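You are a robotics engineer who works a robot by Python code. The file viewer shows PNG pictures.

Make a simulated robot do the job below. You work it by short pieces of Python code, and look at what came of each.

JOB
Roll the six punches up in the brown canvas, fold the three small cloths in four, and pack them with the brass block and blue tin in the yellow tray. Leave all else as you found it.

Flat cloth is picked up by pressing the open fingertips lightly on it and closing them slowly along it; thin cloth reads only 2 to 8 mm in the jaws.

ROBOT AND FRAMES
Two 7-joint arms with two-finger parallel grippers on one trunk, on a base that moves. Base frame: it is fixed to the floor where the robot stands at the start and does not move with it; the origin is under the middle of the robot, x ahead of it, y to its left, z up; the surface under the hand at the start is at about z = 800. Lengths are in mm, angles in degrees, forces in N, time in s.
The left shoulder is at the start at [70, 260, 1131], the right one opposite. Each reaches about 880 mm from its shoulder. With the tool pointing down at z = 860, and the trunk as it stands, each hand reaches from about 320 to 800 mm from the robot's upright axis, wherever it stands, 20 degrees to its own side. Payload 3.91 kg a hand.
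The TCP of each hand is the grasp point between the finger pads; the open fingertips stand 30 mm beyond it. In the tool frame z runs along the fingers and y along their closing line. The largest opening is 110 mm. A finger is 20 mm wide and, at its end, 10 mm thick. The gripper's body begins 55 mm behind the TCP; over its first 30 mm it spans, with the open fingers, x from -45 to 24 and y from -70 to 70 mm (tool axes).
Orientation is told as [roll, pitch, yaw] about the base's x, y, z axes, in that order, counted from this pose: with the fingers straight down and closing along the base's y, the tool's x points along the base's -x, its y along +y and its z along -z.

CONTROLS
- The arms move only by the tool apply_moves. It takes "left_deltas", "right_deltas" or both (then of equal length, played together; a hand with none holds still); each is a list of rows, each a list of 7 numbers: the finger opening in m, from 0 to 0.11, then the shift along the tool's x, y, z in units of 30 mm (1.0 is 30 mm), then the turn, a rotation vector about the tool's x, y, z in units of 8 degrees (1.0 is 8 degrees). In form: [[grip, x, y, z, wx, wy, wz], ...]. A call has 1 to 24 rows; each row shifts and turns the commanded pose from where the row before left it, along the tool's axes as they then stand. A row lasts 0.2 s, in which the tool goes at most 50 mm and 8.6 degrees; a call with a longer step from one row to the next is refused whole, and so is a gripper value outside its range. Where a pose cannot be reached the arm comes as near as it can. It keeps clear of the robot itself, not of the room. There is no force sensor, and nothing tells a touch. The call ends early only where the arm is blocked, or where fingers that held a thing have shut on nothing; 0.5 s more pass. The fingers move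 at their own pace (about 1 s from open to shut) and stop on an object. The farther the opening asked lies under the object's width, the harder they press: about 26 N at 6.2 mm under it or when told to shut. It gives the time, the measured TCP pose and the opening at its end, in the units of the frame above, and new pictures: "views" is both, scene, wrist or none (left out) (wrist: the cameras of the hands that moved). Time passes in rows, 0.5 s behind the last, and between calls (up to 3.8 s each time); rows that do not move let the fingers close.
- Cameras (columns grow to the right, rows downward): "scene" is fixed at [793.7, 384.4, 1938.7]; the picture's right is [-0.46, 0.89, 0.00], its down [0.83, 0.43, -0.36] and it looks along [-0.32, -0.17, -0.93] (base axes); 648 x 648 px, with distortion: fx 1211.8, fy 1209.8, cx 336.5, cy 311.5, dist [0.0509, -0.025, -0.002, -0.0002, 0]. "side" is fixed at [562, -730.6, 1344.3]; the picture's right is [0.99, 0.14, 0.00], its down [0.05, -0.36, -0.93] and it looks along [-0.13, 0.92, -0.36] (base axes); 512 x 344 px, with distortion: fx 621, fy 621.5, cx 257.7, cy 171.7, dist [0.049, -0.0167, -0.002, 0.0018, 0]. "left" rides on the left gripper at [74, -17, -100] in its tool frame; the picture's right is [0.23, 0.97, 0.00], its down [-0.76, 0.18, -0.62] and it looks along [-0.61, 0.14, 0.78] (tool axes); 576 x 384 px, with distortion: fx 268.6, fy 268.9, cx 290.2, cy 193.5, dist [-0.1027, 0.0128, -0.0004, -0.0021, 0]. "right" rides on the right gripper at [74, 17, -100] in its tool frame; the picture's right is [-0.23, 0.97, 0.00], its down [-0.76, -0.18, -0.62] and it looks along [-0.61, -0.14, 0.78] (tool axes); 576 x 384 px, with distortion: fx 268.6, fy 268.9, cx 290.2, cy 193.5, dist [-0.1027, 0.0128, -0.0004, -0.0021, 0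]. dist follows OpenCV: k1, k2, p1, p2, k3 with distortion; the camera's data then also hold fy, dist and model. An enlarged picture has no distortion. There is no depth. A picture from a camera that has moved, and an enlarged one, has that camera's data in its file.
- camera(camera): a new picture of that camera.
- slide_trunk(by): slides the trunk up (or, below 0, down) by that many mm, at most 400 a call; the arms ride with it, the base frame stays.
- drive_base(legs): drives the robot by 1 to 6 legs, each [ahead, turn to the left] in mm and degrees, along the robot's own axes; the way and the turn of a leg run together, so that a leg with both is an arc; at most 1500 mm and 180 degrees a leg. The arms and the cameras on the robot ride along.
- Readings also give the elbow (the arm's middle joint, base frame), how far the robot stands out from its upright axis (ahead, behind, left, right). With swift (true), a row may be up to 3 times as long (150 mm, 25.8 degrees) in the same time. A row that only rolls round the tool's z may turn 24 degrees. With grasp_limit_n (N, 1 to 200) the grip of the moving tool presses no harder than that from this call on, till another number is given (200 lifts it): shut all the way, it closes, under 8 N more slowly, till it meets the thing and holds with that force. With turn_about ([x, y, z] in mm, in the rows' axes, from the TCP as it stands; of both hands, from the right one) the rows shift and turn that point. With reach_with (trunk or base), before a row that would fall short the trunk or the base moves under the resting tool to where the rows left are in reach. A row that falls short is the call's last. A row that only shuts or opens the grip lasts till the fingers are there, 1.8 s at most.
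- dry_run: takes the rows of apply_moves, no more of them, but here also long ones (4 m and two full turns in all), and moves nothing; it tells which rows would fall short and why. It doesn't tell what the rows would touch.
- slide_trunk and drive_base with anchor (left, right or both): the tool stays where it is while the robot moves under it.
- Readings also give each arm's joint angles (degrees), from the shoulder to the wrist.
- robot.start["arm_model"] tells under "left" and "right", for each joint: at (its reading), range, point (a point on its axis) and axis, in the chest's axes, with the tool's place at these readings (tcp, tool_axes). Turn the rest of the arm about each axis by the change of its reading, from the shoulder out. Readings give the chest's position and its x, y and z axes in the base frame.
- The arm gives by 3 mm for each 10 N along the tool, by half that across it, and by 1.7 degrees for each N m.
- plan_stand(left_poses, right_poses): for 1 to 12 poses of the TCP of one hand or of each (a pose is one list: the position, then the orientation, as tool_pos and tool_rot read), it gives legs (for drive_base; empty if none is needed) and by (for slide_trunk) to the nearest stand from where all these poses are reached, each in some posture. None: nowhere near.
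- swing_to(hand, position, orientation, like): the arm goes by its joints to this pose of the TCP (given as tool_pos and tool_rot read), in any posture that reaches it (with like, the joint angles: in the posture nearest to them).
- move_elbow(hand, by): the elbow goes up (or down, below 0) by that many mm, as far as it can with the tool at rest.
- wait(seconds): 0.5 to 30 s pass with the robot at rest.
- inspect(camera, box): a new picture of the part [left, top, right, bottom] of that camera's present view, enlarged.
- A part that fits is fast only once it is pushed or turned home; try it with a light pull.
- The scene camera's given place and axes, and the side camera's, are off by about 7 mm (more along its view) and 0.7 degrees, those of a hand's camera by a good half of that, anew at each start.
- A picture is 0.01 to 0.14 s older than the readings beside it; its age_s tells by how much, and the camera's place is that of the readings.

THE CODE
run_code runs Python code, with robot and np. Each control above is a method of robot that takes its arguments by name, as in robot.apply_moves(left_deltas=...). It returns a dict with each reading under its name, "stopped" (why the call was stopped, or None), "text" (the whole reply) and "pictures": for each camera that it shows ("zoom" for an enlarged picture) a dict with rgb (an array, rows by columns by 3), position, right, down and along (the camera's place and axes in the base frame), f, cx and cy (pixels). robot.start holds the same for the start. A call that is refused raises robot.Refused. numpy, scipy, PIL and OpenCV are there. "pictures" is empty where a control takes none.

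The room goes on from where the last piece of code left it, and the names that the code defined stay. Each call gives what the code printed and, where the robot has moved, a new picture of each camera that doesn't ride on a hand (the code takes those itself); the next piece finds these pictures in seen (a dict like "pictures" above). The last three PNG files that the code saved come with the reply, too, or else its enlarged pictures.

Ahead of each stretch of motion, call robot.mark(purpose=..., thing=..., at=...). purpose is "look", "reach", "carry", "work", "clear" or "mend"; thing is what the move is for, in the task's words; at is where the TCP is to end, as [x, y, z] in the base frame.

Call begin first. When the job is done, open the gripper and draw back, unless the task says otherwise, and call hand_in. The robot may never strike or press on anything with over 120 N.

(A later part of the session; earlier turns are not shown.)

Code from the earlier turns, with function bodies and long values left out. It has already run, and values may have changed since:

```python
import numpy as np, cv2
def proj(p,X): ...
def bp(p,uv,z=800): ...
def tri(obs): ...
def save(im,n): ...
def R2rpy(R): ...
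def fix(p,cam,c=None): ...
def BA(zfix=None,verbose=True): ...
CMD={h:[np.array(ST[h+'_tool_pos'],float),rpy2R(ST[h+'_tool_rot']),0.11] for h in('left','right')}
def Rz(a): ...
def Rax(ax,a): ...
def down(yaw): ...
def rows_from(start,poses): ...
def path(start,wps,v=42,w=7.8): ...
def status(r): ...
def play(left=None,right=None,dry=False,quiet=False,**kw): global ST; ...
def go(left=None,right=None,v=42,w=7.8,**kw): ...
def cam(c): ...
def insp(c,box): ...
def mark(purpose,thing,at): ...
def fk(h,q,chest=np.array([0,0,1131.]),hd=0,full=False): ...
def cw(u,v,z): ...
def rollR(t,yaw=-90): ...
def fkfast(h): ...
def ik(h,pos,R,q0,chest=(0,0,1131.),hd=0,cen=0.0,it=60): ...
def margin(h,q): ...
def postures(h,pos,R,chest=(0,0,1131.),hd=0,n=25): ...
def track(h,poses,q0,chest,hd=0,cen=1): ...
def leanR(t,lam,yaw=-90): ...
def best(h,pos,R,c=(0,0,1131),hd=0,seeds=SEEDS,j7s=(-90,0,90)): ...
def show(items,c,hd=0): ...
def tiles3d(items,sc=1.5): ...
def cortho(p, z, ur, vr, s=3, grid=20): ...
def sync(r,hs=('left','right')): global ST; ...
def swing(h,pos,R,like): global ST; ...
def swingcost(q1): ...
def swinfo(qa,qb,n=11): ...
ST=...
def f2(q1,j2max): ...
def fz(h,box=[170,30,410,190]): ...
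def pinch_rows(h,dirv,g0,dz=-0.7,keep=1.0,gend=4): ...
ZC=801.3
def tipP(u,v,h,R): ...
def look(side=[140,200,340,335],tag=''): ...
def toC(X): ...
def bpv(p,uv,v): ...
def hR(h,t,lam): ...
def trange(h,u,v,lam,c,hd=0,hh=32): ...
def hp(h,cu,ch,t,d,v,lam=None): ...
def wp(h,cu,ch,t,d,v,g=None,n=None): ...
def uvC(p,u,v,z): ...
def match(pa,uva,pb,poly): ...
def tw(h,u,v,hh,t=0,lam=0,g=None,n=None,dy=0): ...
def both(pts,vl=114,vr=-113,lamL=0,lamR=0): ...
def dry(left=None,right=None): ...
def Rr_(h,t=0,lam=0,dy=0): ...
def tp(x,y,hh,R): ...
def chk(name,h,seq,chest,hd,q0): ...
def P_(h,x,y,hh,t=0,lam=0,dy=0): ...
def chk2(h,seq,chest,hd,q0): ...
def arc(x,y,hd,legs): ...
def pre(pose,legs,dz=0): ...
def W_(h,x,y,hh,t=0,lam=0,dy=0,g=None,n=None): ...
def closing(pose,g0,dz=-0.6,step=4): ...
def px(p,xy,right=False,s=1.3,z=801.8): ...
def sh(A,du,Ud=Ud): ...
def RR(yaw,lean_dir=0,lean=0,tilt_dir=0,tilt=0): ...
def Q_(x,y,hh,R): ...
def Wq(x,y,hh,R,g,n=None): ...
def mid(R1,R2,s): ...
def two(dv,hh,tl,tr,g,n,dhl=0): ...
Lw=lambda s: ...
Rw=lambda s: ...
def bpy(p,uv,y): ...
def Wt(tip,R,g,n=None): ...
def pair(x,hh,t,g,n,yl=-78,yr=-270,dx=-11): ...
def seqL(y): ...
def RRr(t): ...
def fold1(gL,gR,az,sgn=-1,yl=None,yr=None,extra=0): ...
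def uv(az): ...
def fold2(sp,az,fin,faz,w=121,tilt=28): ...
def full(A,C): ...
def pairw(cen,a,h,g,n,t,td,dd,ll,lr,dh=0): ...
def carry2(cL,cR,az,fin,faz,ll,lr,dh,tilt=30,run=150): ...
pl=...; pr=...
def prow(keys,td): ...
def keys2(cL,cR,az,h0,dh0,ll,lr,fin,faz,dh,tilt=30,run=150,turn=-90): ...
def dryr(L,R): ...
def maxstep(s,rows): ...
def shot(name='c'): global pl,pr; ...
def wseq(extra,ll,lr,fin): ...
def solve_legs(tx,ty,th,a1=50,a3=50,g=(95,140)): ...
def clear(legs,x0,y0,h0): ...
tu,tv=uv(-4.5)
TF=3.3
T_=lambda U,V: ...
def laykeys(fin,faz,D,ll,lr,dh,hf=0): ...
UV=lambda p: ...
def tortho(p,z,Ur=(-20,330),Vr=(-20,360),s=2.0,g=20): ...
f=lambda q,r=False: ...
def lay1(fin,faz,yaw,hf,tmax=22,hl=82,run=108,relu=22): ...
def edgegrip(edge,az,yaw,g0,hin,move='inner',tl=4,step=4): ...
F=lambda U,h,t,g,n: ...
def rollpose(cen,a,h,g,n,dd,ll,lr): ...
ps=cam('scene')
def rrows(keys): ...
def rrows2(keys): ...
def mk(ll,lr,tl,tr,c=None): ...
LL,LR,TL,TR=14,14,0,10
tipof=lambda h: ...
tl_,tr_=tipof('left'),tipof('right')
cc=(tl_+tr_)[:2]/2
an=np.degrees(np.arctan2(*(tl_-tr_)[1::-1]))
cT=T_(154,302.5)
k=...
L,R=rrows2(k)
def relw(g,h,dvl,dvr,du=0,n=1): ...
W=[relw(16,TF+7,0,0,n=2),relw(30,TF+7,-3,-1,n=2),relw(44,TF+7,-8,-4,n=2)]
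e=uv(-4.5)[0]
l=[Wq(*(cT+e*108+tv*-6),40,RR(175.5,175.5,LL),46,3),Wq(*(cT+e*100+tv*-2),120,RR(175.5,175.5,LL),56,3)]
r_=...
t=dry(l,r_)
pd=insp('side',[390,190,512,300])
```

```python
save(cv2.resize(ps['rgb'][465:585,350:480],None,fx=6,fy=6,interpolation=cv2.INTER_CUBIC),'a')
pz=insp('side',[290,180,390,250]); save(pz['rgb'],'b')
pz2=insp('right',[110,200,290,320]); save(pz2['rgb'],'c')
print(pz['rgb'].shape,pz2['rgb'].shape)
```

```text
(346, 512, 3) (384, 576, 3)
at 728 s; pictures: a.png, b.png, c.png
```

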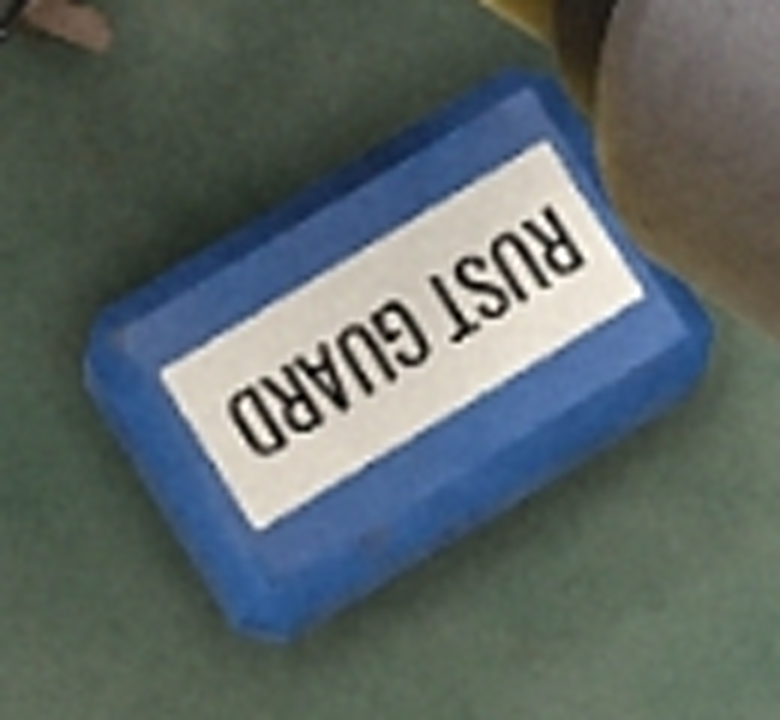

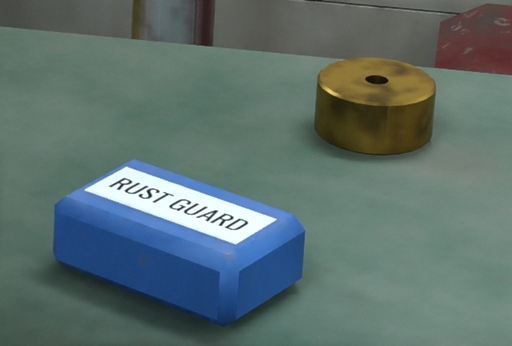

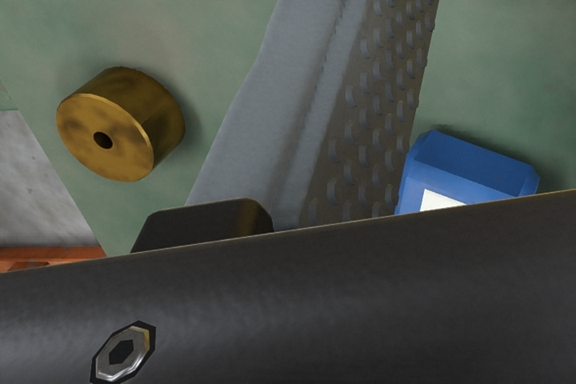

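```python
sc=lambda x,y:(350+(x+.5)/6-.5,465+(y+.5)/6-.5)
lab=[]
for a_,b_ in [((548,141),(84,190)),((645,297),(127,166)),((258,531),(277,219)),((160,372),(235,243))]:
    X,e_=tri([(ps,sc(*a_)),(pz,b_)]); print(X.round(1),e_); lab.append(X)
lab=np.array(lab); tinc=lab.mean(0); d=(lab[2]+lab[3]-lab[0]-lab[1])/2; tinaz=np.degrees(np.arctan2(d[1],d[0])); print(tinc,tinaz)
et,nt=uv(tinaz)
for xy in [(520,70),(712,330),(270,640),(85,365),(100,320),(235,625),(700,385),(490,78)]:
    q=bp(ps,sc(*xy),tinc[2]-6)[:2]-tinc[:2]; print(round(q@et,1),round(q@nt,1))
X,e_=tri([(pz,(376,79)),(pz2,(102,140))]); print('block',X.round(1),e_); blk=X
print(np.linalg.norm(bp(pz,(315,95),X[2]-4)-bp(pz,(436,97),X[2]-4)))
print(ST['robot x, y, heading'],ST['chest position'])
```

```text
[503.2 340.7 831. ] [np.float64(0.0), np.float64(0.0)]
[518.4 364.1 831.4] [np.float64(0.1), np.float64(0.1)]
[577.1 326.9 831.1] [np.float64(0.0), np.float64(0.0)]
[562.1 303.2 831.5] [np.float64(0.1), np.float64(0.1)]
[540.19596042 333.7190375  831.23542446] -32.423661841552956
-38.5 -26.6
-41.8 22.7
41.1 28.0
43.4 -21.8
37.8 -26.6
44.4 23.4
-35.6 28.8
-33.8 -27.9
block [616.3 483.3 825.3] [np.float64(1.2), np.float64(1.2)]
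50.78924850721392
[242.7, 232.7, -5.8] [242.2, 232.8, 1171.1]
at 728 s; pictures: none, as the robot has not moved
```

```python
tc=np.array([540.5,334.]); yT=tinaz+180
gm=np.array([578,-224.]); gaz=165.5; gy=255.5
lw=[Wq(780,270,150,RR(165,175,6),70),Wq(*(tc+[10,-4]),100,RR(yT),80),Wq(*tc,6,RR(yT),80)]
print('tin',dry(lw,None)[:400])
for tl0 in (10,18):
    lw=[Wq(780,270,150,RR(165,175,6),70),Wq(*(tc+[10,-4]),100,RR(yT,tinaz,tl0),80),Wq(*tc,6,RR(yT,tinaz,tl0),80)]
    print('tin',tl0,dry(lw,None)[:400])
lw=[Wq(780,330,150,RR(165,175,6),70),Wq(618,488,100,RR(175),80),Wq(618,488,6,RR(175),80)]
print('blk',dry(lw,None)[:400])
rw=[Wq(660,0,135,RR(215),44),Wq(*(gm+[20,0]),90,RR(gy,gaz,4),44),Wq(*(gm+[20,0]),2,RR(gy,gaz,4),44),Wq(*(gm+[20,0]),180,RR(gy,gaz,4),44)]
lay,rel=lay1(T_(175,72),-4.5,265.5,TF,tmax=24,hl=97,run=120)
print('grey',dry(None,rw)[:400])
print('grey',dry(None,rw+[Wq(780,-100,180,RR(262,175,8),0)]+lay+rel)[:400])
```

```text
tin left hand would fall short: row 11, 12 (row 11: joint 4 at its end (1 is at the shoulder); short by 15.0 mm and 1.0 degrees; another posture of the arm reaches the last pose; with reach_with the robot looks for a place from which the rows are in reach)
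tin 10 every row is in reach
tin 18 every row is in reach
blk left hand would fall short: row 11 (row 11: joint 3, 4 at its end (1 is at the shoulder); short by 10.0 mm and 1.0 degrees; another posture of the arm reaches the last pose; with reach_with the robot looks for a place from which the rows are in reach)
grey every row is in reach
grey every row is in reach
at 728 s; pictures: scene, side
```

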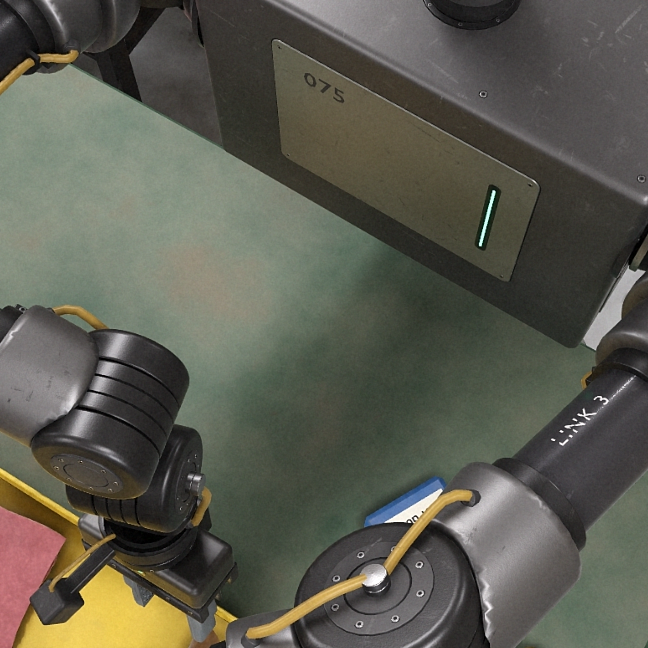

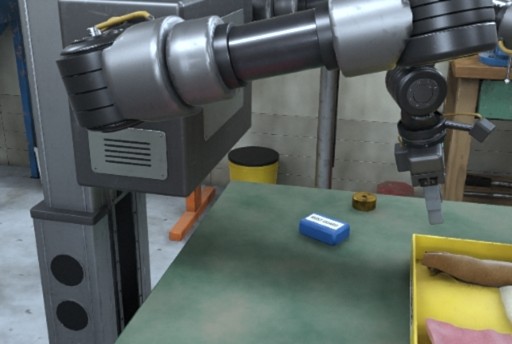

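```python
cur=lambda h,dz:(CMD[h][0]+[0,0,dz],CMD[h][1])
for dz in (50,80,110):
    ch=np.array(ST['chest position'])+[0,0,dz]
    seqL=[cur('left',dz),Wq(780,270,150,RR(165,175,6),70),Wq(*(tc+[10,-4]),80,RR(yT),80),Wq(*tc,6,RR(yT),80),Wq(*(tc+[30,-30]),85,RR(yT+5),80),Wq(*T_(62,175),85,RR(175.5),80),Wq(*T_(62,175),10,RR(175.5),80),Wq(*T_(62,175),90,RR(175.5),80),Wq(625,470,80,RR(230),80),Wq(618,488,5,RR(235),80),Wq(625,470,80,RR(235),80),Wq(*T_(62,238),85,RR(265.5),80),Wq(*T_(62,238),9,RR(265.5),80)]
    print(dz,chk2('left',seqL,ch,-5.9,ST['left_joint angles']))
    seqR=[cur('right',dz)]+rw+[Wq(780,-100,180,RR(262,175,8),0)]+lay+rel
    print(dz,chk2('right',seqR,ch,-5.9,ST['right_joint angles']))
```

```text
50 ([19, 1, 2, 6, 5, 4, 4, 5, 7, 5, 15, 14], array([  90.83719503,   -8.71334378, -119.26787946,   74.60192636,
        -61.66875601,    8.31215088,   86.60360571]))
50 ([21, 12, 15, 1, 7, 22, 25, 28, 29, 29, 28, 27, 24, 22], array([  98.7145594 ,   14.55275382, -122.16449669,   74.16802202,
        -62.04354746,   14.28499842, -120.0869852 ]))
80 ([20, 3, 5, 9, 4, 3, 4, 8, 10, 8, 15, 14], array([  86.41845527,   -9.13617646, -119.00099775,   70.61615143,
        -61.87824452,    5.73264797,   83.50538407]))
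80 ([22, 16, 19, 2, 8, 22, 26, 30, 30, 31, 30, 28, 25, 22], array([  94.74765094,   14.27510652, -121.08174209,   71.59704823,
        -61.60892469,   11.77748534, -121.83686814]))
110 ([20, 7, 9, 12, 4, 2, 3, 11, 14, 11, 15, 13], array([  81.91322984,   -9.68554636, -118.5075502 ,   65.87726624,
        -61.96587494,    3.34975407,   79.82338241]))
110 ([23, 19, 22, 5, 11, 23, 26, 32, 33, 34, 33, 30, 26, 23], array([  90.70458482,   13.79996736, -119.87608324,   68.38193267,
        -61.15267244,    9.51084   , -124.03976427]))
at 728 s; pictures: none, as the robot has not moved
```

```python
mark('reach','grey cloth',[598,-229,ZC+110])
r=robot.slide_trunk(by=80); sync(r); print(r['stopped'],r['chest position'])
lw=[Wq(760,265,150,RR(163,175,5),72),Wq(*(tc+[12,-6]),70,RR(yT),82,7)]
rw=[Wq(655,0,150,RR(212),44),Wq(*(gm+[24,-4]),75,RR(gy,gaz,4),44,7)]
t=dry(lw,rw); print(t); assert 'every row' in t
r=go(left=lw,right=rw)
shot('c')
```

```text
None [242.1, 232.6, 1250.8]
every row is in reach
left [552.3, 325.7, 902.2] [-0.1, 0.1, 147.5] gap 83.0 err [-0.2 -2.3  0.9] q [92.3, 7.8, -117.1, 139.5, -70.2, -18.6, 11.5]
right [600.8, -228.0, 908.1] [4.1, -0.2, -104.4] gap 43.9 err [ 0.8 -0.5  1.9] q [100.2, 64.1, -122.6, 121.1, -65.8, -11.6, -117.7]
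t 733.1 stopped None chest [241.4, 232.8, 1249.5]
at 733 s; pictures: scene, side, c.png
```

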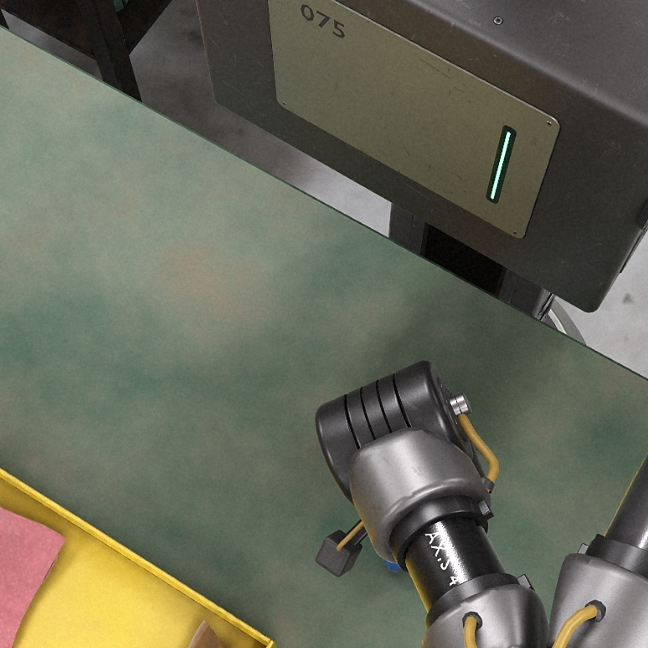

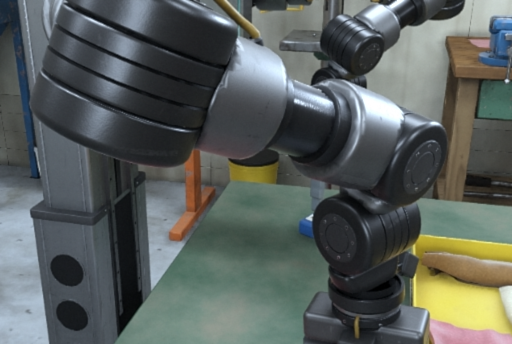

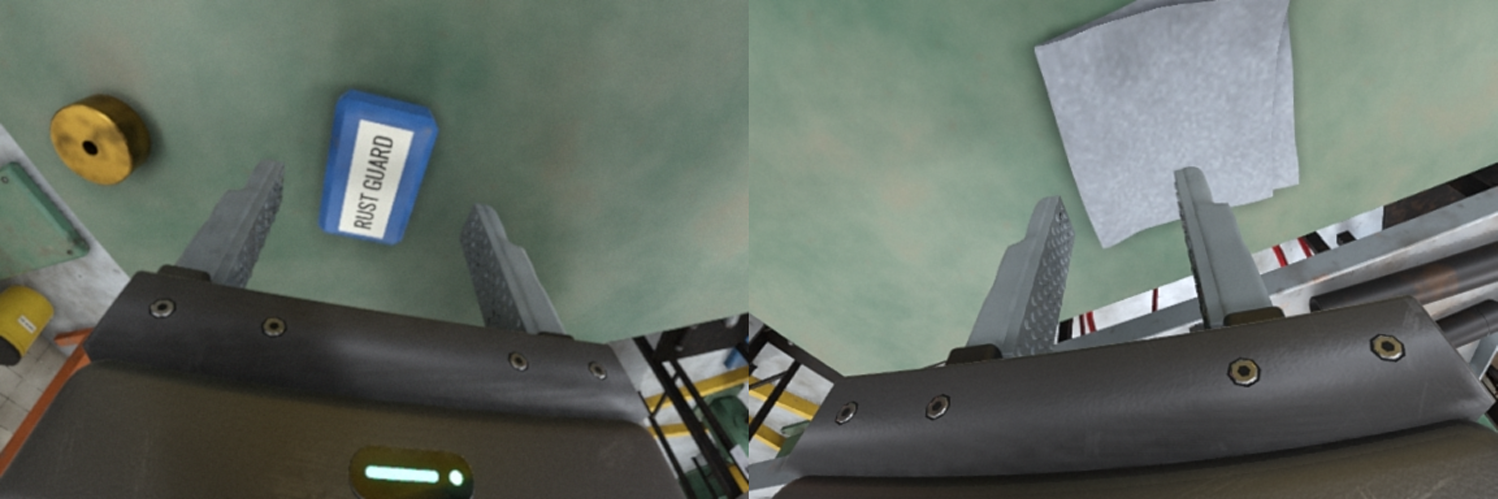

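```python
for xy in [(1035,46),(1068,148),(1104,248),(1298,185),(1275,196),(1289,5),(1140,2)]:
    print(xy,px(pr,xy,True,z=803),px(pr,xy,True,z=808),px(pr,xy,True,z=813))
labL=np.array([px(pl,xy,False,z=831.2) for xy in [(360,119),(413,131),(382,238),(339,231)]]); print(labL,labL.mean(0))
X,e_=tri([(pl,(90/1.3,148/1.3)),(pz,(376,79)),(pz2,(102,140))]); print(X,e_, px(pl,(90,148),False,z=826))
q=insp('right',[190,0,440,200]); save(q['rgb'],'a')
```

```text
(1035, 46) [ 590.1 -167.5] [ 591.1 -167.4] [ 592.1 -167.4]
(1068, 148) [ 574.9 -221.3] [ 576.3 -219.9] [ 577.7 -218.4]
(1104, 248) [ 556.4 -295.8] [ 558.2 -292.5] [ 560.1 -289.2]
(1298, 185) [ 694.6 -315.6] [ 693.  -311.8] [ 691.3 -308. ]
(1275, 196) [ 678.  -316.1] [ 676.8 -312.3] [ 675.6 -308.4]
(1289, 5) [ 713.2 -209.5] [ 711.1 -208.4] [ 709.  -207.2]
(1140, 2) [ 645.5 -175.4] [ 645.1 -175.1] [ 644.7 -174.8]
[[577.7 326.5]
 [563.1 303. ]
 [503.8 340. ]
 [517.6 363.5]] [540.55 333.25]
[616.73225739 480.2854653  826.48397325] [np.float64(1.0), np.float64(0.9), np.float64(1.9)] [616.7 479.4]
at 733 s; pictures: a.png
```

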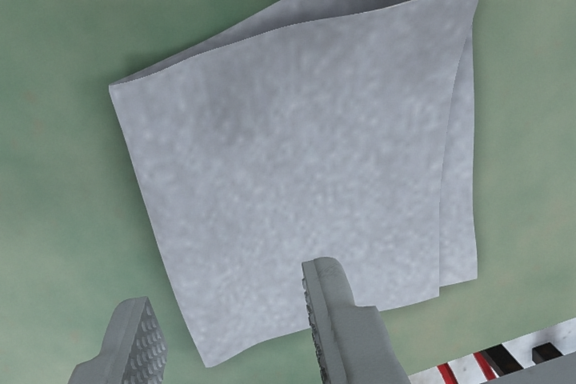

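```python
gm=np.array([575.5,-228.]); gaz=165.2; gy=255.2; eg=uv(gaz)[0]
pre_,cl=edgegrip(gm+eg*7,gaz,gy,38,3.0,move='outer')
# keep the outer finger low as it closes
cl=[(w[0]-[0,0,min(1.0,0.2*i)],)+tuple(w[1:]) for i,w in enumerate(cl)]
t=dry(None,pre_+cl); print(t); assert 'every row' in t
mark('reach','grey cloth',pre_[-1][0])
r=go(right=pre_)
shot('c')
```

```text
every row is in reach
left [552.1, 325.5, 902.3] [-0.1, 0.1, 147.5] gap 83.0 err [-0.4 -2.5  1. ] q [92.3, 7.8, -117.1, 139.6, -70.2, -18.6, 11.5]
right [586.2, -231.6, 835.1] [4.0, -0.3, -104.5] gap 38.1 err [ 1.1 -1.1  2.2] q [88.5, 63.2, -123.9, 115.7, -55.8, -18.7, -123.7]
t 734.7 stopped None chest [241.3, 232.4, 1249.5]
at 735 s; pictures: scene, side, c.png
```

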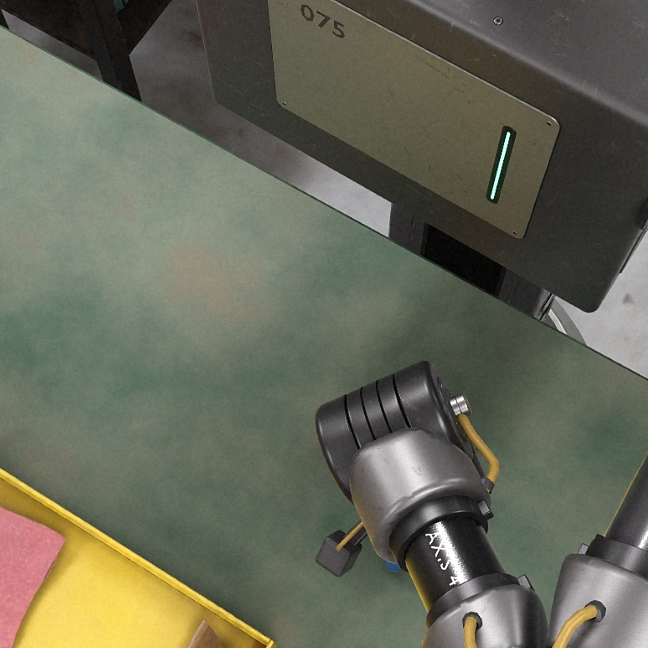

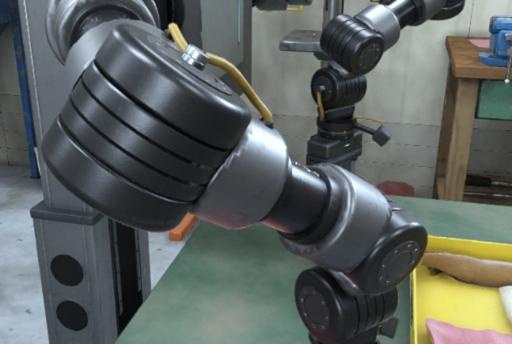

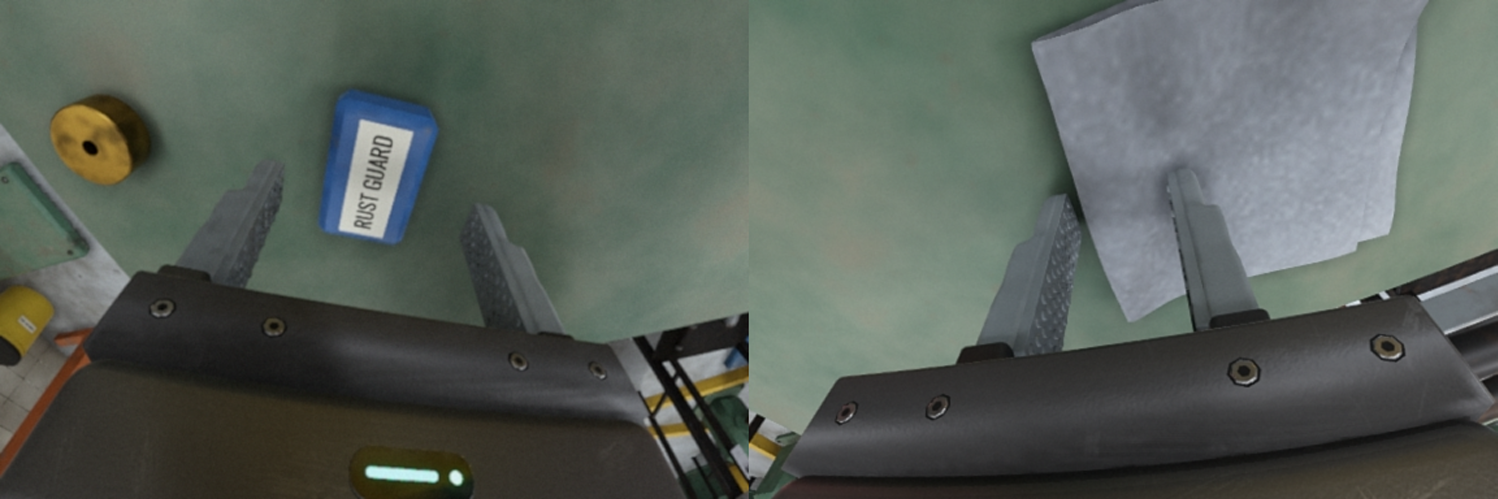

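```python
cl2=[(pre_[-1][0]-[0,0,1.5],pre_[-1][1],pre_[-1][2],1)]+[(w[0]-[0,0,1.5],)+tuple(w[1:]) for w in cl]
mark('reach','grey cloth',cl2[-1][0])
r=go(right=cl2)
q=insp('right',[170,0,500,270]); save(q['rgb'],'a')
```

```text
left [551.7, 325.8, 902.3] [-0.1, 0.1, 147.5] gap 83.0 err [-0.8 -2.2  1. ] q [92.3, 7.8, -117.2, 139.6, -70.2, -18.6, 11.5]
right [602.0, -234.5, 835.7] [4.1, -0.2, -104.5] gap 8.8 err [1.  0.2 4.1] q [88.5, 61.9, -123.0, 112.7, -55.7, -16.8, -124.9]
t 737.1 stopped None chest [240.7, 232.9, 1249.5]
at 737 s; pictures: scene, side, a.png
```

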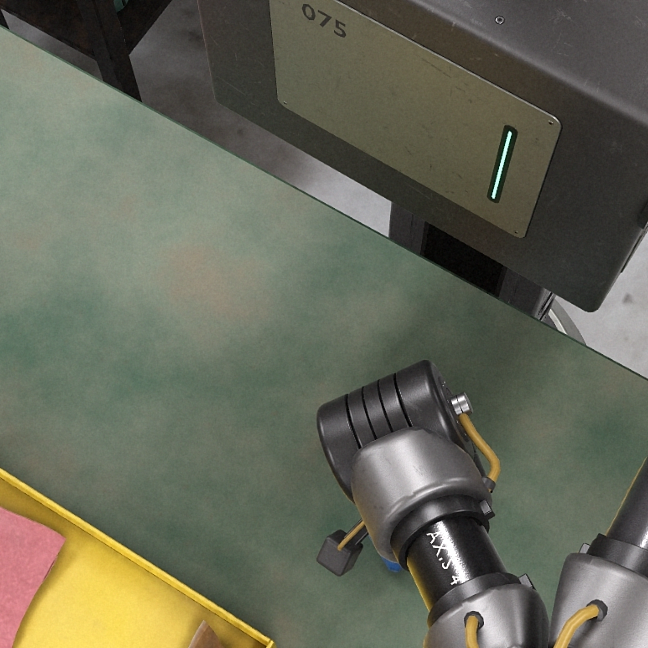

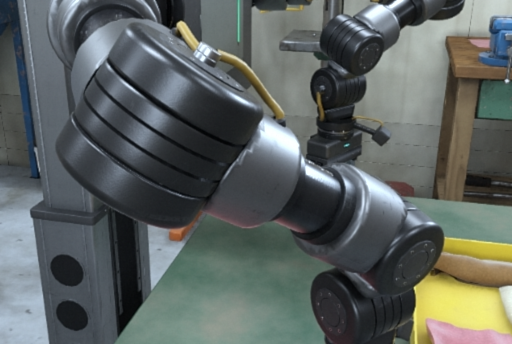

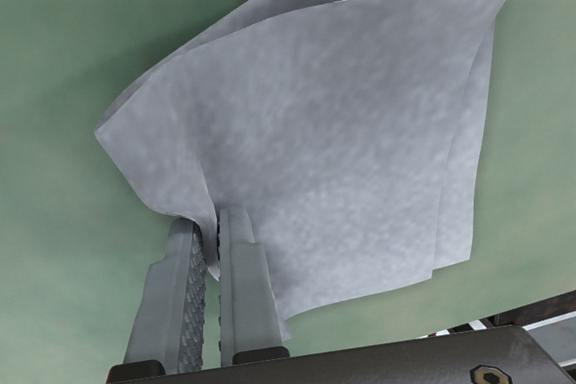

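```python
g0_=tipof('right')[:2]
up=[Wq(*(g0_-eg*4),18,RR(gy,gaz,4),0,3),Wq(*(g0_-eg*20),60,RR(gy+1,gaz,4),0,3),Wq(*(g0_-eg*48),130,RR(gy+4,gaz,4),0,3),Wq(*(g0_-eg*70+[0,15]),175,RR(gy+6,gaz,5),0,3)]
t=dry(None,up); print(t); assert 'every row' in t
mark('carry','grey cloth',up[-1][0])
r=go(right=up)
shot('c')
pd=insp('side',[300,180,512,344]); save(pd['rgb'],'b')
```

```text
every row is in reach
left [552.0, 325.4, 902.4] [-0.1, 0.1, 147.5] gap 83.0 err [-0.5 -2.6  1.1] q [92.2, 7.8, -117.2, 139.5, -70.2, -18.6, 11.4]
right [669.2, -237.7, 1008.1] [4.9, -0.3, -98.5] gap 7.8 err [ 1.  -0.2  1.9] q [113.2, 58.8, -119.4, 112.1, -74.3, 3.2, -126.1]
t 740.2 stopped None chest [241.2, 232.3, 1250.0]
at 742 s; pictures: scene, side, c.png, b.png
```

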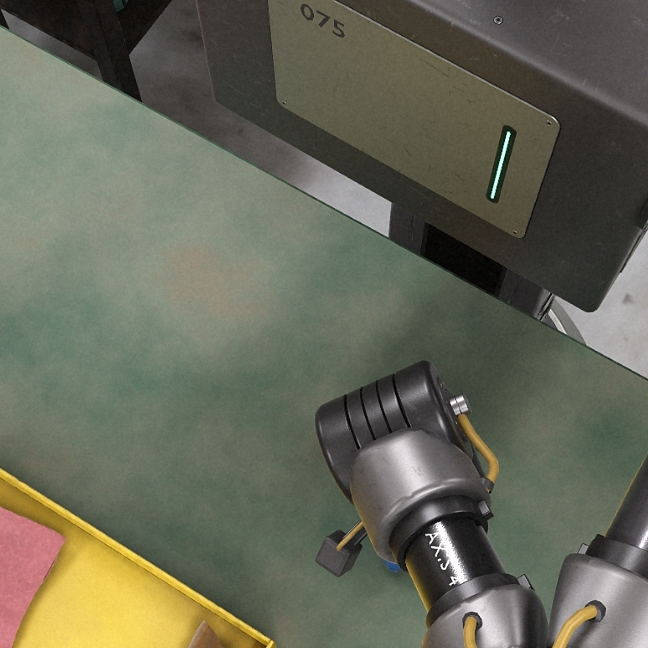

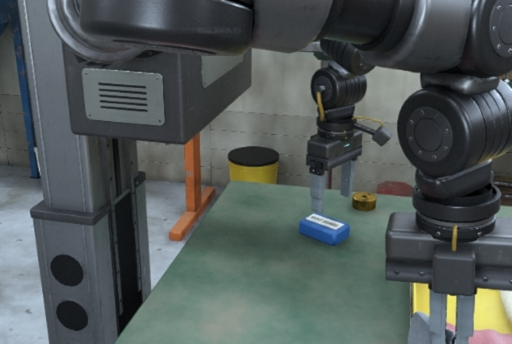

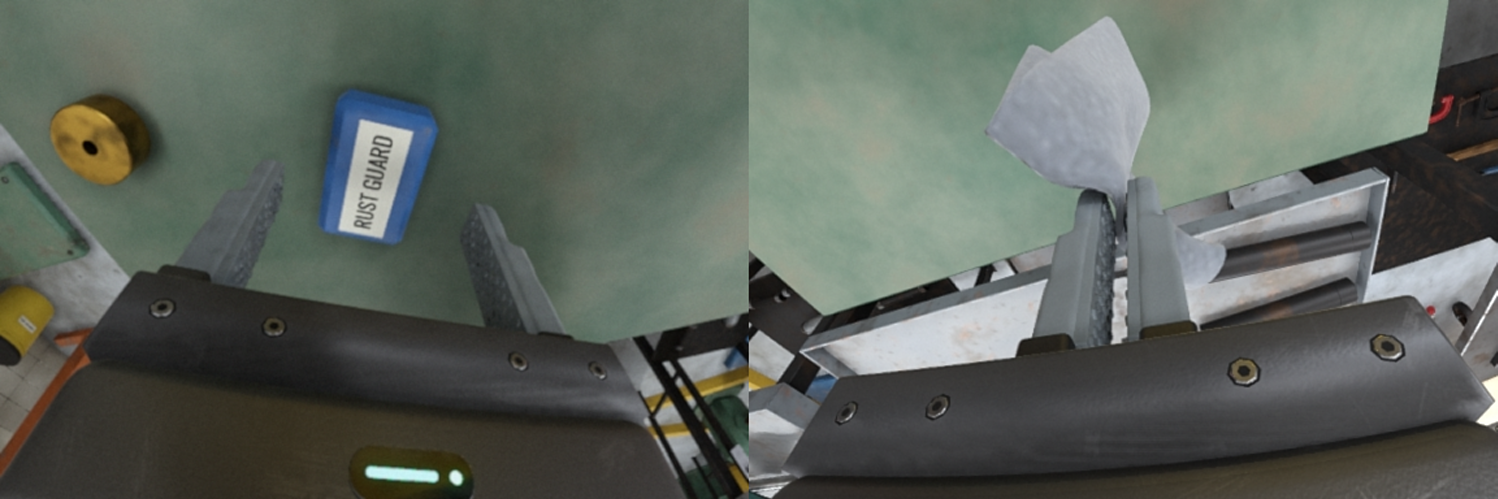

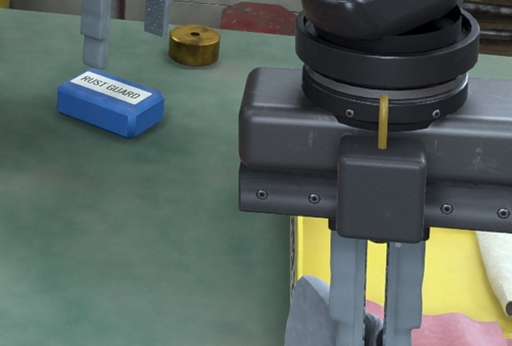

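```python
q=insp('right',[160,0,400,240]); save(q['rgb'],'a')
q2=insp('side',[395,280,495,344]); save(q2['rgb'],'b')
```

```text
at 742 s; pictures: a.png, b.png
```

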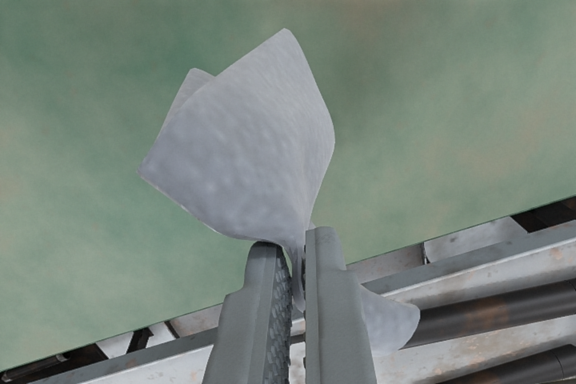

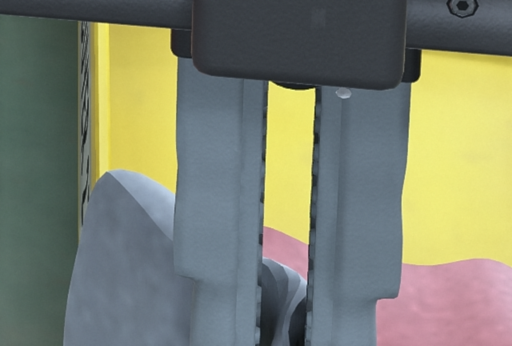

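```python
sS=cam('scene'); sD=cam('side')
for xy in [(740,-100),(760,-50),(780,-20),(740,-20),(720,-60)]:
    P=np.array([[*xy,976.],[*xy,870.]]); print(xy,UV(np.array(xy)),proj(sS,P).round().tolist(),proj(sD,P).round().tolist())
```

```text
(740, -100) [ 70. -19.] [[-167.0, 462.0], [-121.0, 493.0]] [[495.0, 286.0], [483.0, 365.0]]
(760, -50) [86. 32.] [[-130.0, 512.0], [-86.0, 539.0]] [[504.0, 265.0], [492.0, 340.0]]
(780, -20) [104.  64.] [[-113.0, 552.0], [-70.0, 575.0]] [[516.0, 254.0], [503.0, 328.0]]
(740, -20) [64. 61.] [[-83.0, 506.0], [-44.0, 534.0]] [[482.0, 251.0], [470.0, 324.0]]
(720, -60) [47. 19.] [[-111.0, 462.0], [-70.0, 493.0]] [[470.0, 266.0], [459.0, 342.0]]
at 742 s; pictures: none, as the robot has not moved
```

```python
w=[Wq(705,-140,180,RR(264,175.5,5),0,3),Wq(760,-35,180,RR(265.5,175.5,6),0,4)]
t=dry(None,w); print(t); assert 'every row' in t
mark('carry','grey cloth',[*T_(175,72),ZC+45])
r=go(right=w)
shot('c')
pd=insp('side',[400,225,512,344]); save(pd['rgb'],'b')
q=insp('right',[160,0,400,240]); save(q['rgb'],'a')
```

```text
every row is in reach
left [551.4, 325.5, 902.1] [-0.1, 0.1, 147.5] gap 83.0 err [-1.1 -2.5  0.8] q [92.1, 7.7, -117.2, 139.5, -70.3, -18.8, 11.5]
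right [758.5, -34.2, 1012.8] [6.0, 0.1, -94.5] gap 7.8 err [1.6 0.6 1.7] q [106.4, 28.1, -111.6, 103.6, -71.5, 5.1, -106.9]
t 744.2 stopped None chest [241.2, 232.4, 1250.4]
at 745 s; pictures: scene, side, c.png, b.png, a.png
```

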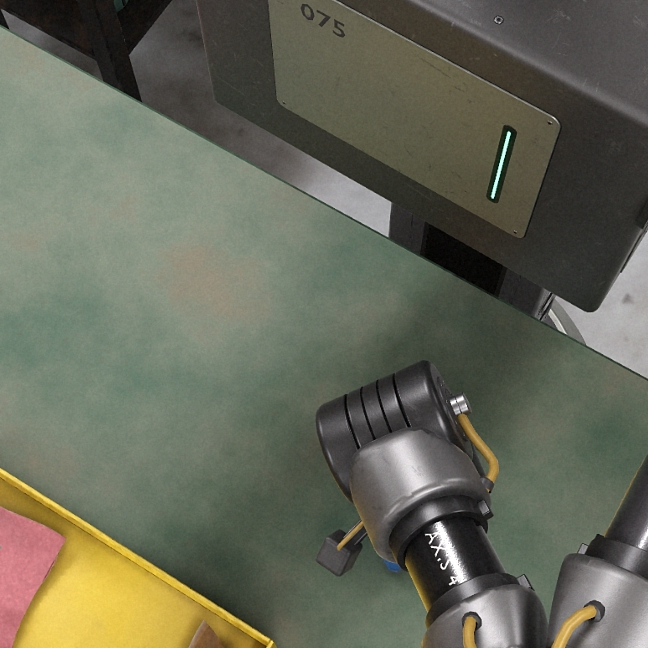

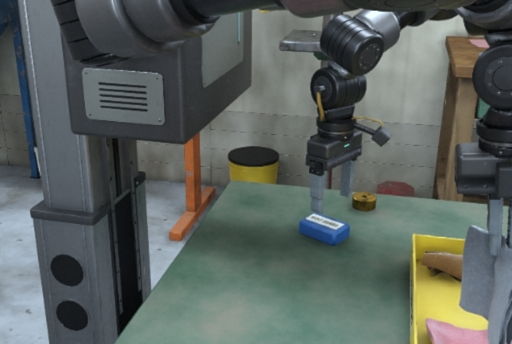

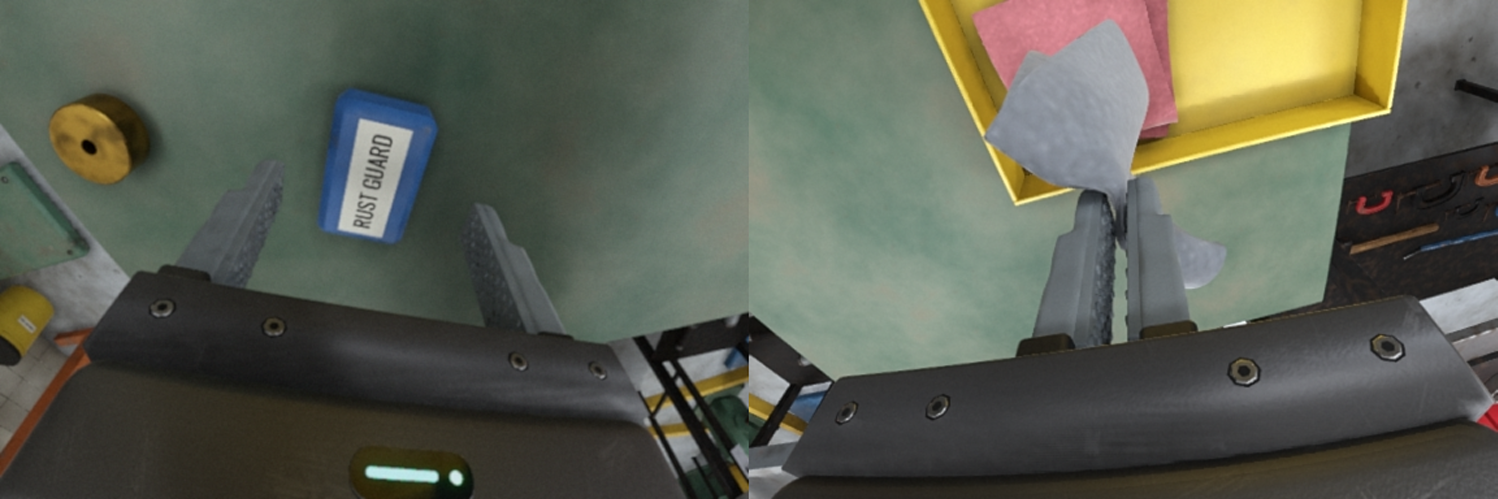

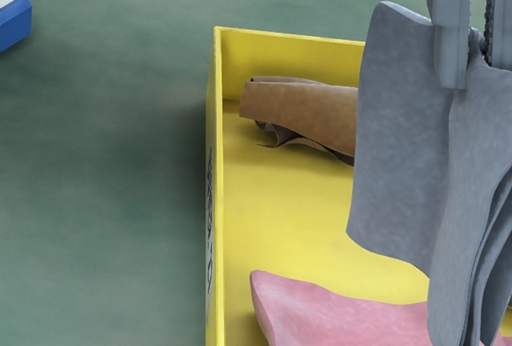

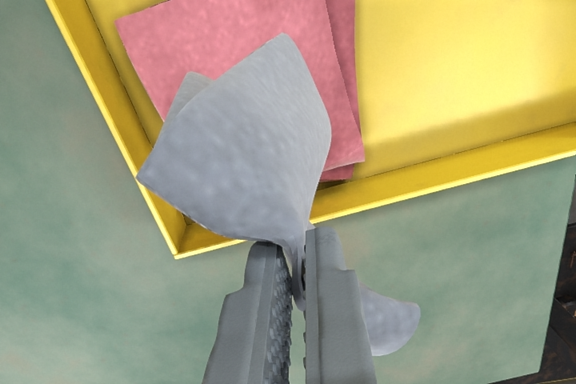

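```python
tipr=tipof('right'); print(UV(tipr[:2]),tipr[2])
for a_,b_ in [((137,178),(381,2)),((192,69),(347,233)),((284,33),(430,278))]:
    X,e_=tri([(q,a_),(pd,b_)]); print((UV(X[:2])-UV(tipr[:2])).round(),round(X[2]-tipr[2]),e_)
for z in (0,-15,-30,-45):
    print(z,'rc',(UV(bp(q,(420,307),tipr[2]+z)[:2])-UV(tipr[:2])).round(),(UV(bp(q,(385,354),tipr[2]+z)[:2])-UV(tipr[:2])).round())
for z in (-80,-100):
    print(z,'tl',(UV(bp(q,(284,33),tipr[2]+z)[:2])-UV(tipr[:2])).round(),(UV(bp(q,(331,135),tipr[2]+z)[:2])-UV(tipr[:2])).round(),(UV(bp(q,(192,69),tipr[2]+z)[:2])-UV(tipr[:2])).round())
```

```text
[85. 47.] 981.3
[-34.  43.] 14 [np.float64(0.5), np.float64(0.5)]
[-31.  55.] -111 [np.float64(0.5), np.float64(0.5)]
[14. 58.] -132 [np.float64(5.2), np.float64(5.2)]
0 rc [ 43. -37.] [ 26. -59.]
-15 rc [ 47. -50.] [ 28. -74.]
-30 rc [ 51. -63.] [ 30. -90.]
-45 rc [ 55. -76.] [  33. -105.]
-80 tl [17. 60.] [28. 15.] [-26.  57.]
-100 tl [17. 59.] [30. 10.] [-29.  56.]
at 745 s; pictures: none, as the robot has not moved
```

```python
finG=T_(177,77); yG=252
F=lambda du,h,t,g,n,yw=yG: Wq(*(finG+tu*du),h+TF-1.5,RR(yw,0,0,175.5,t),g,n)
layG=[F(30,178,7,0,3,259),F(82,165,8,0,3,254),F(96,128,12,0,3),F(104,113,16,0,2),F(76,97,22,0,2),F(48,46,24,0,4),F(24,18,24,0,3),F(0,12,24,0,3)]
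t=dry(None,layG); print(t); assert 'every row' in t
mark('carry','grey cloth',layG[-1][0])
r=go(right=layG)
shot('c')
pd=insp('side',[400,255,512,344]); save(pd['rgb'],'b')
```

```text
every row is in reach
left [551.4, 325.7, 901.9] [-0.1, 0.1, 147.5] gap 83.0 err [-1.1 -2.3  0.6] q [91.8, 7.8, -117.4, 139.3, -70.3, -19.1, 11.3]
right [842.2, -11.0, 844.0] [23.7, 5.3, -106.9] gap 7.8 err [0.6 0.5 1.5] q [85.9, 20.3, -118.7, 85.2, -48.5, -23.1, -105.0]
t 750.3 stopped None chest [241.1, 232.7, 1252.2]
at 750 s; pictures: scene, side, c.png, b.png
```

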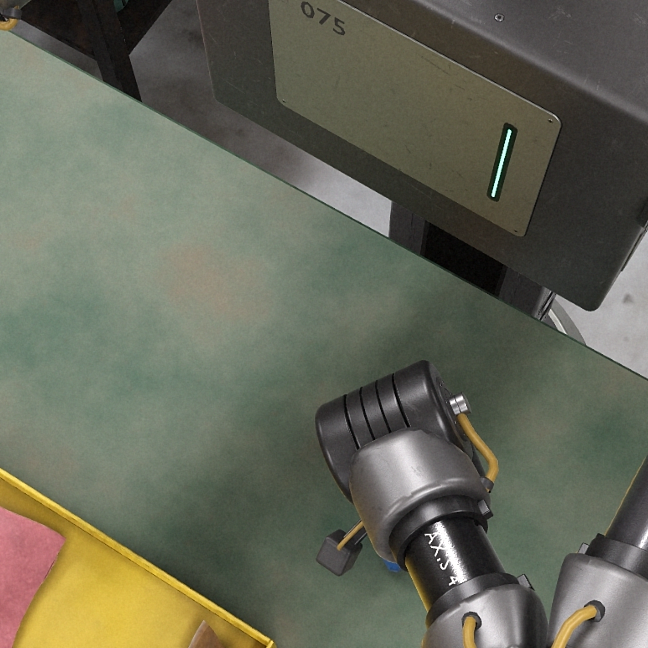

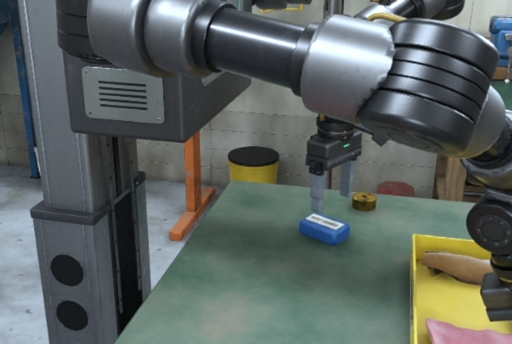

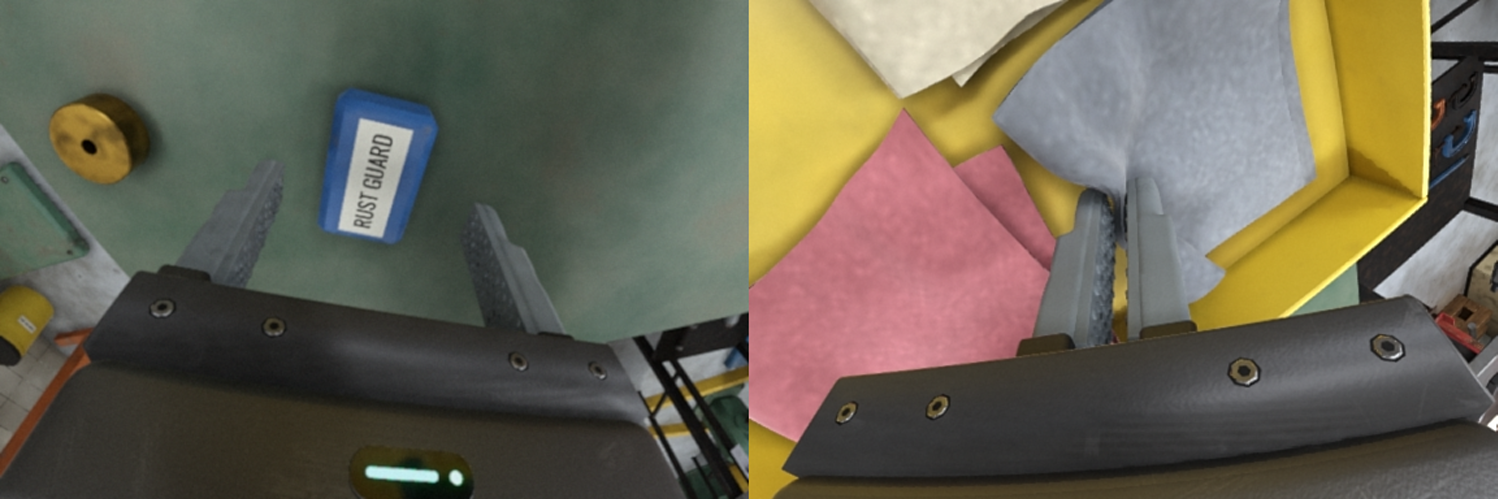

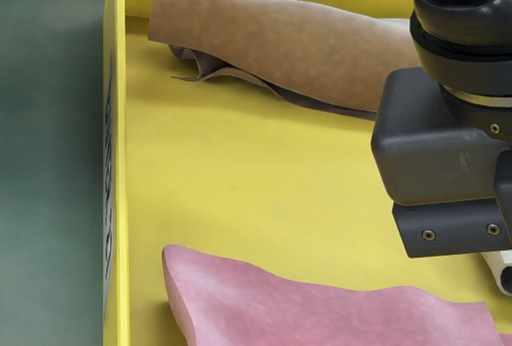

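```python
relG=[F(-6,16,20,22,2),F(-14,20,12,30,2),F(-18,45,6,34,2),F(-22,100,2,34,3)]
t=dry(None,relG); print(t); assert 'every row' in t
mark('clear','grey cloth',relG[-1][0])
r=go(right=relG)
shot('c')
save(tortho(pr,808),'a')
```

```text
every row is in reach
left [551.6, 325.5, 902.1] [-0.1, 0.1, 147.5] gap 83.0 err [-0.9 -2.5  0.8] q [91.9, 7.8, -117.4, 139.3, -70.3, -19.0, 11.3]
right [831.6, -10.3, 934.6] [2.1, 0.2, -107.9] gap 33.7 err [0.8 0.3 1.5] q [95.6, 15.7, -114.5, 74.2, -68.3, 9.3, -108.5]
t 753.4 stopped None chest [241.3, 232.5, 1252.1]
at 753 s; pictures: scene, side, c.png, a.png
```

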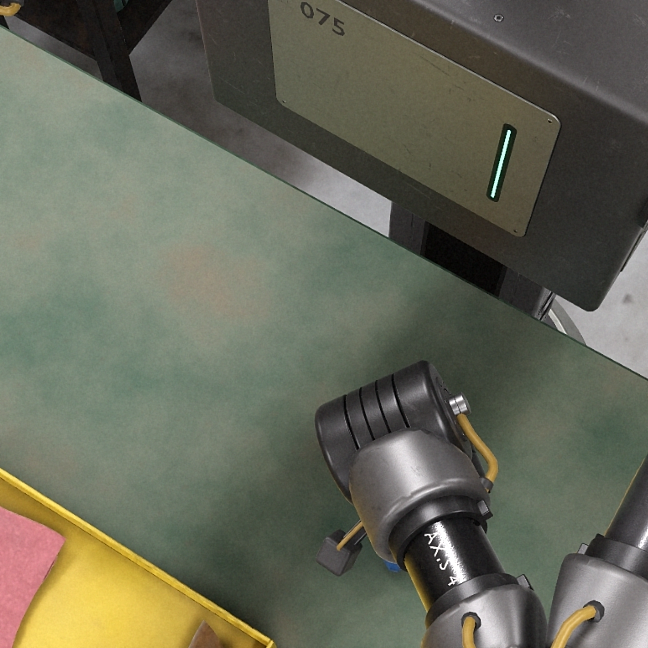

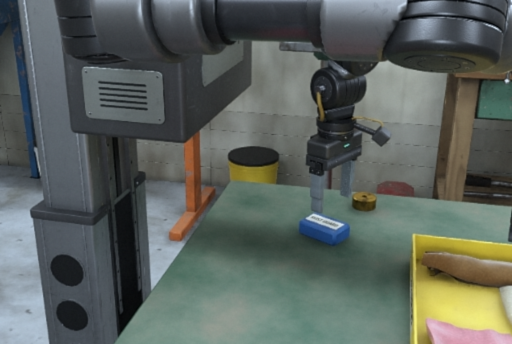

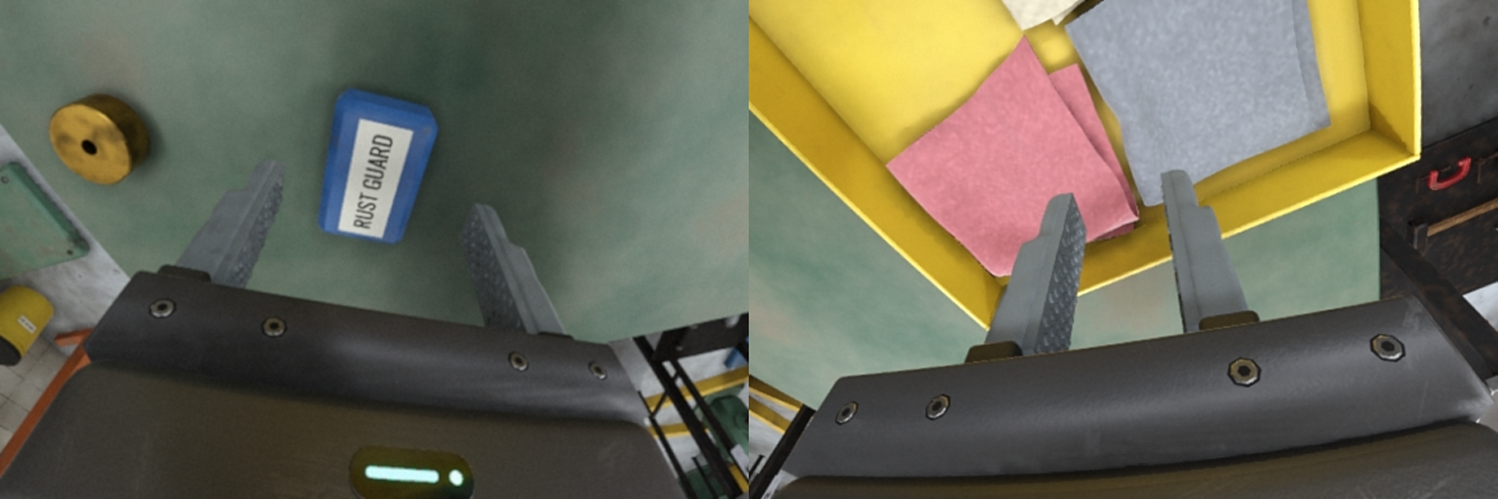

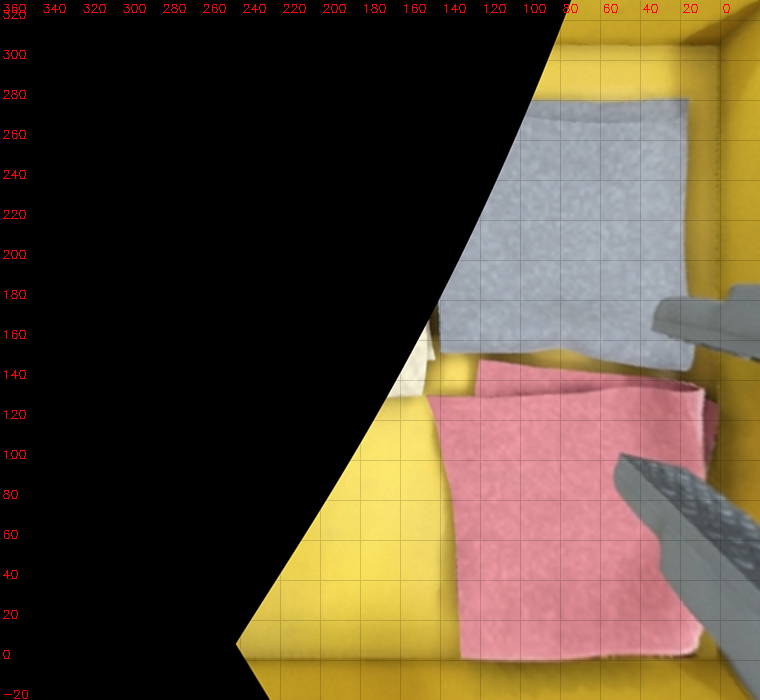

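```python
tc=np.array([540.5,333.4])+[0.8,2.3]
lw=[Wq(*tc,38,RR(yT),78,3),Wq(*tc,7,RR(yT),74,4)]
rw=[Wq(760,-90,150,RR(240),50),Wq(650,-210,170,RR(215),70,4)]
t=dry(lw,rw); print(t); assert 'every row' in t
mark('reach','blue tin',lw[-1][0])
r=go(left=lw,right=rw)
r=go(left=[(None,None,0.0,1)],grasp_limit_n=18)
shot('c')
```

```text
every row is in reach
left [540.3, 333.6, 839.2] [0.1, 0.0, 147.5] gap 74.8 err [-1.  -2.1  0.9] q [82.2, 8.7, -122.2, 133.6, -69.9, -28.2, 5.5]
right [651.1, -210.7, 1003.3] [-0.1, 0.1, -144.7] gap 69.4 err [ 1.1 -0.7  2. ] q [113.8, 55.9, -121.5, 115.2, -74.0, 7.1, -74.7]
t 756.0 stopped None chest [241.6, 233.0, 1250.0]
left [540.4, 333.4, 839.2] [0.0, 0.0, 147.5] gap 54.7 err [-0.9 -2.3  0.9] q [82.2, 8.8, -122.2, 133.5, -69.8, -28.1, 5.4]
right [650.8, -211.0, 1003.3] [-0.1, 0.1, -144.7] gap 69.4 err [ 0.8 -1.   2. ] q [113.8, 55.9, -121.5, 115.2, -74.0, 7.1, -74.7]
t 758.0 stopped None chest [241.2, 232.5, 1250.0]
at 758 s; pictures: scene, side, c.png
```

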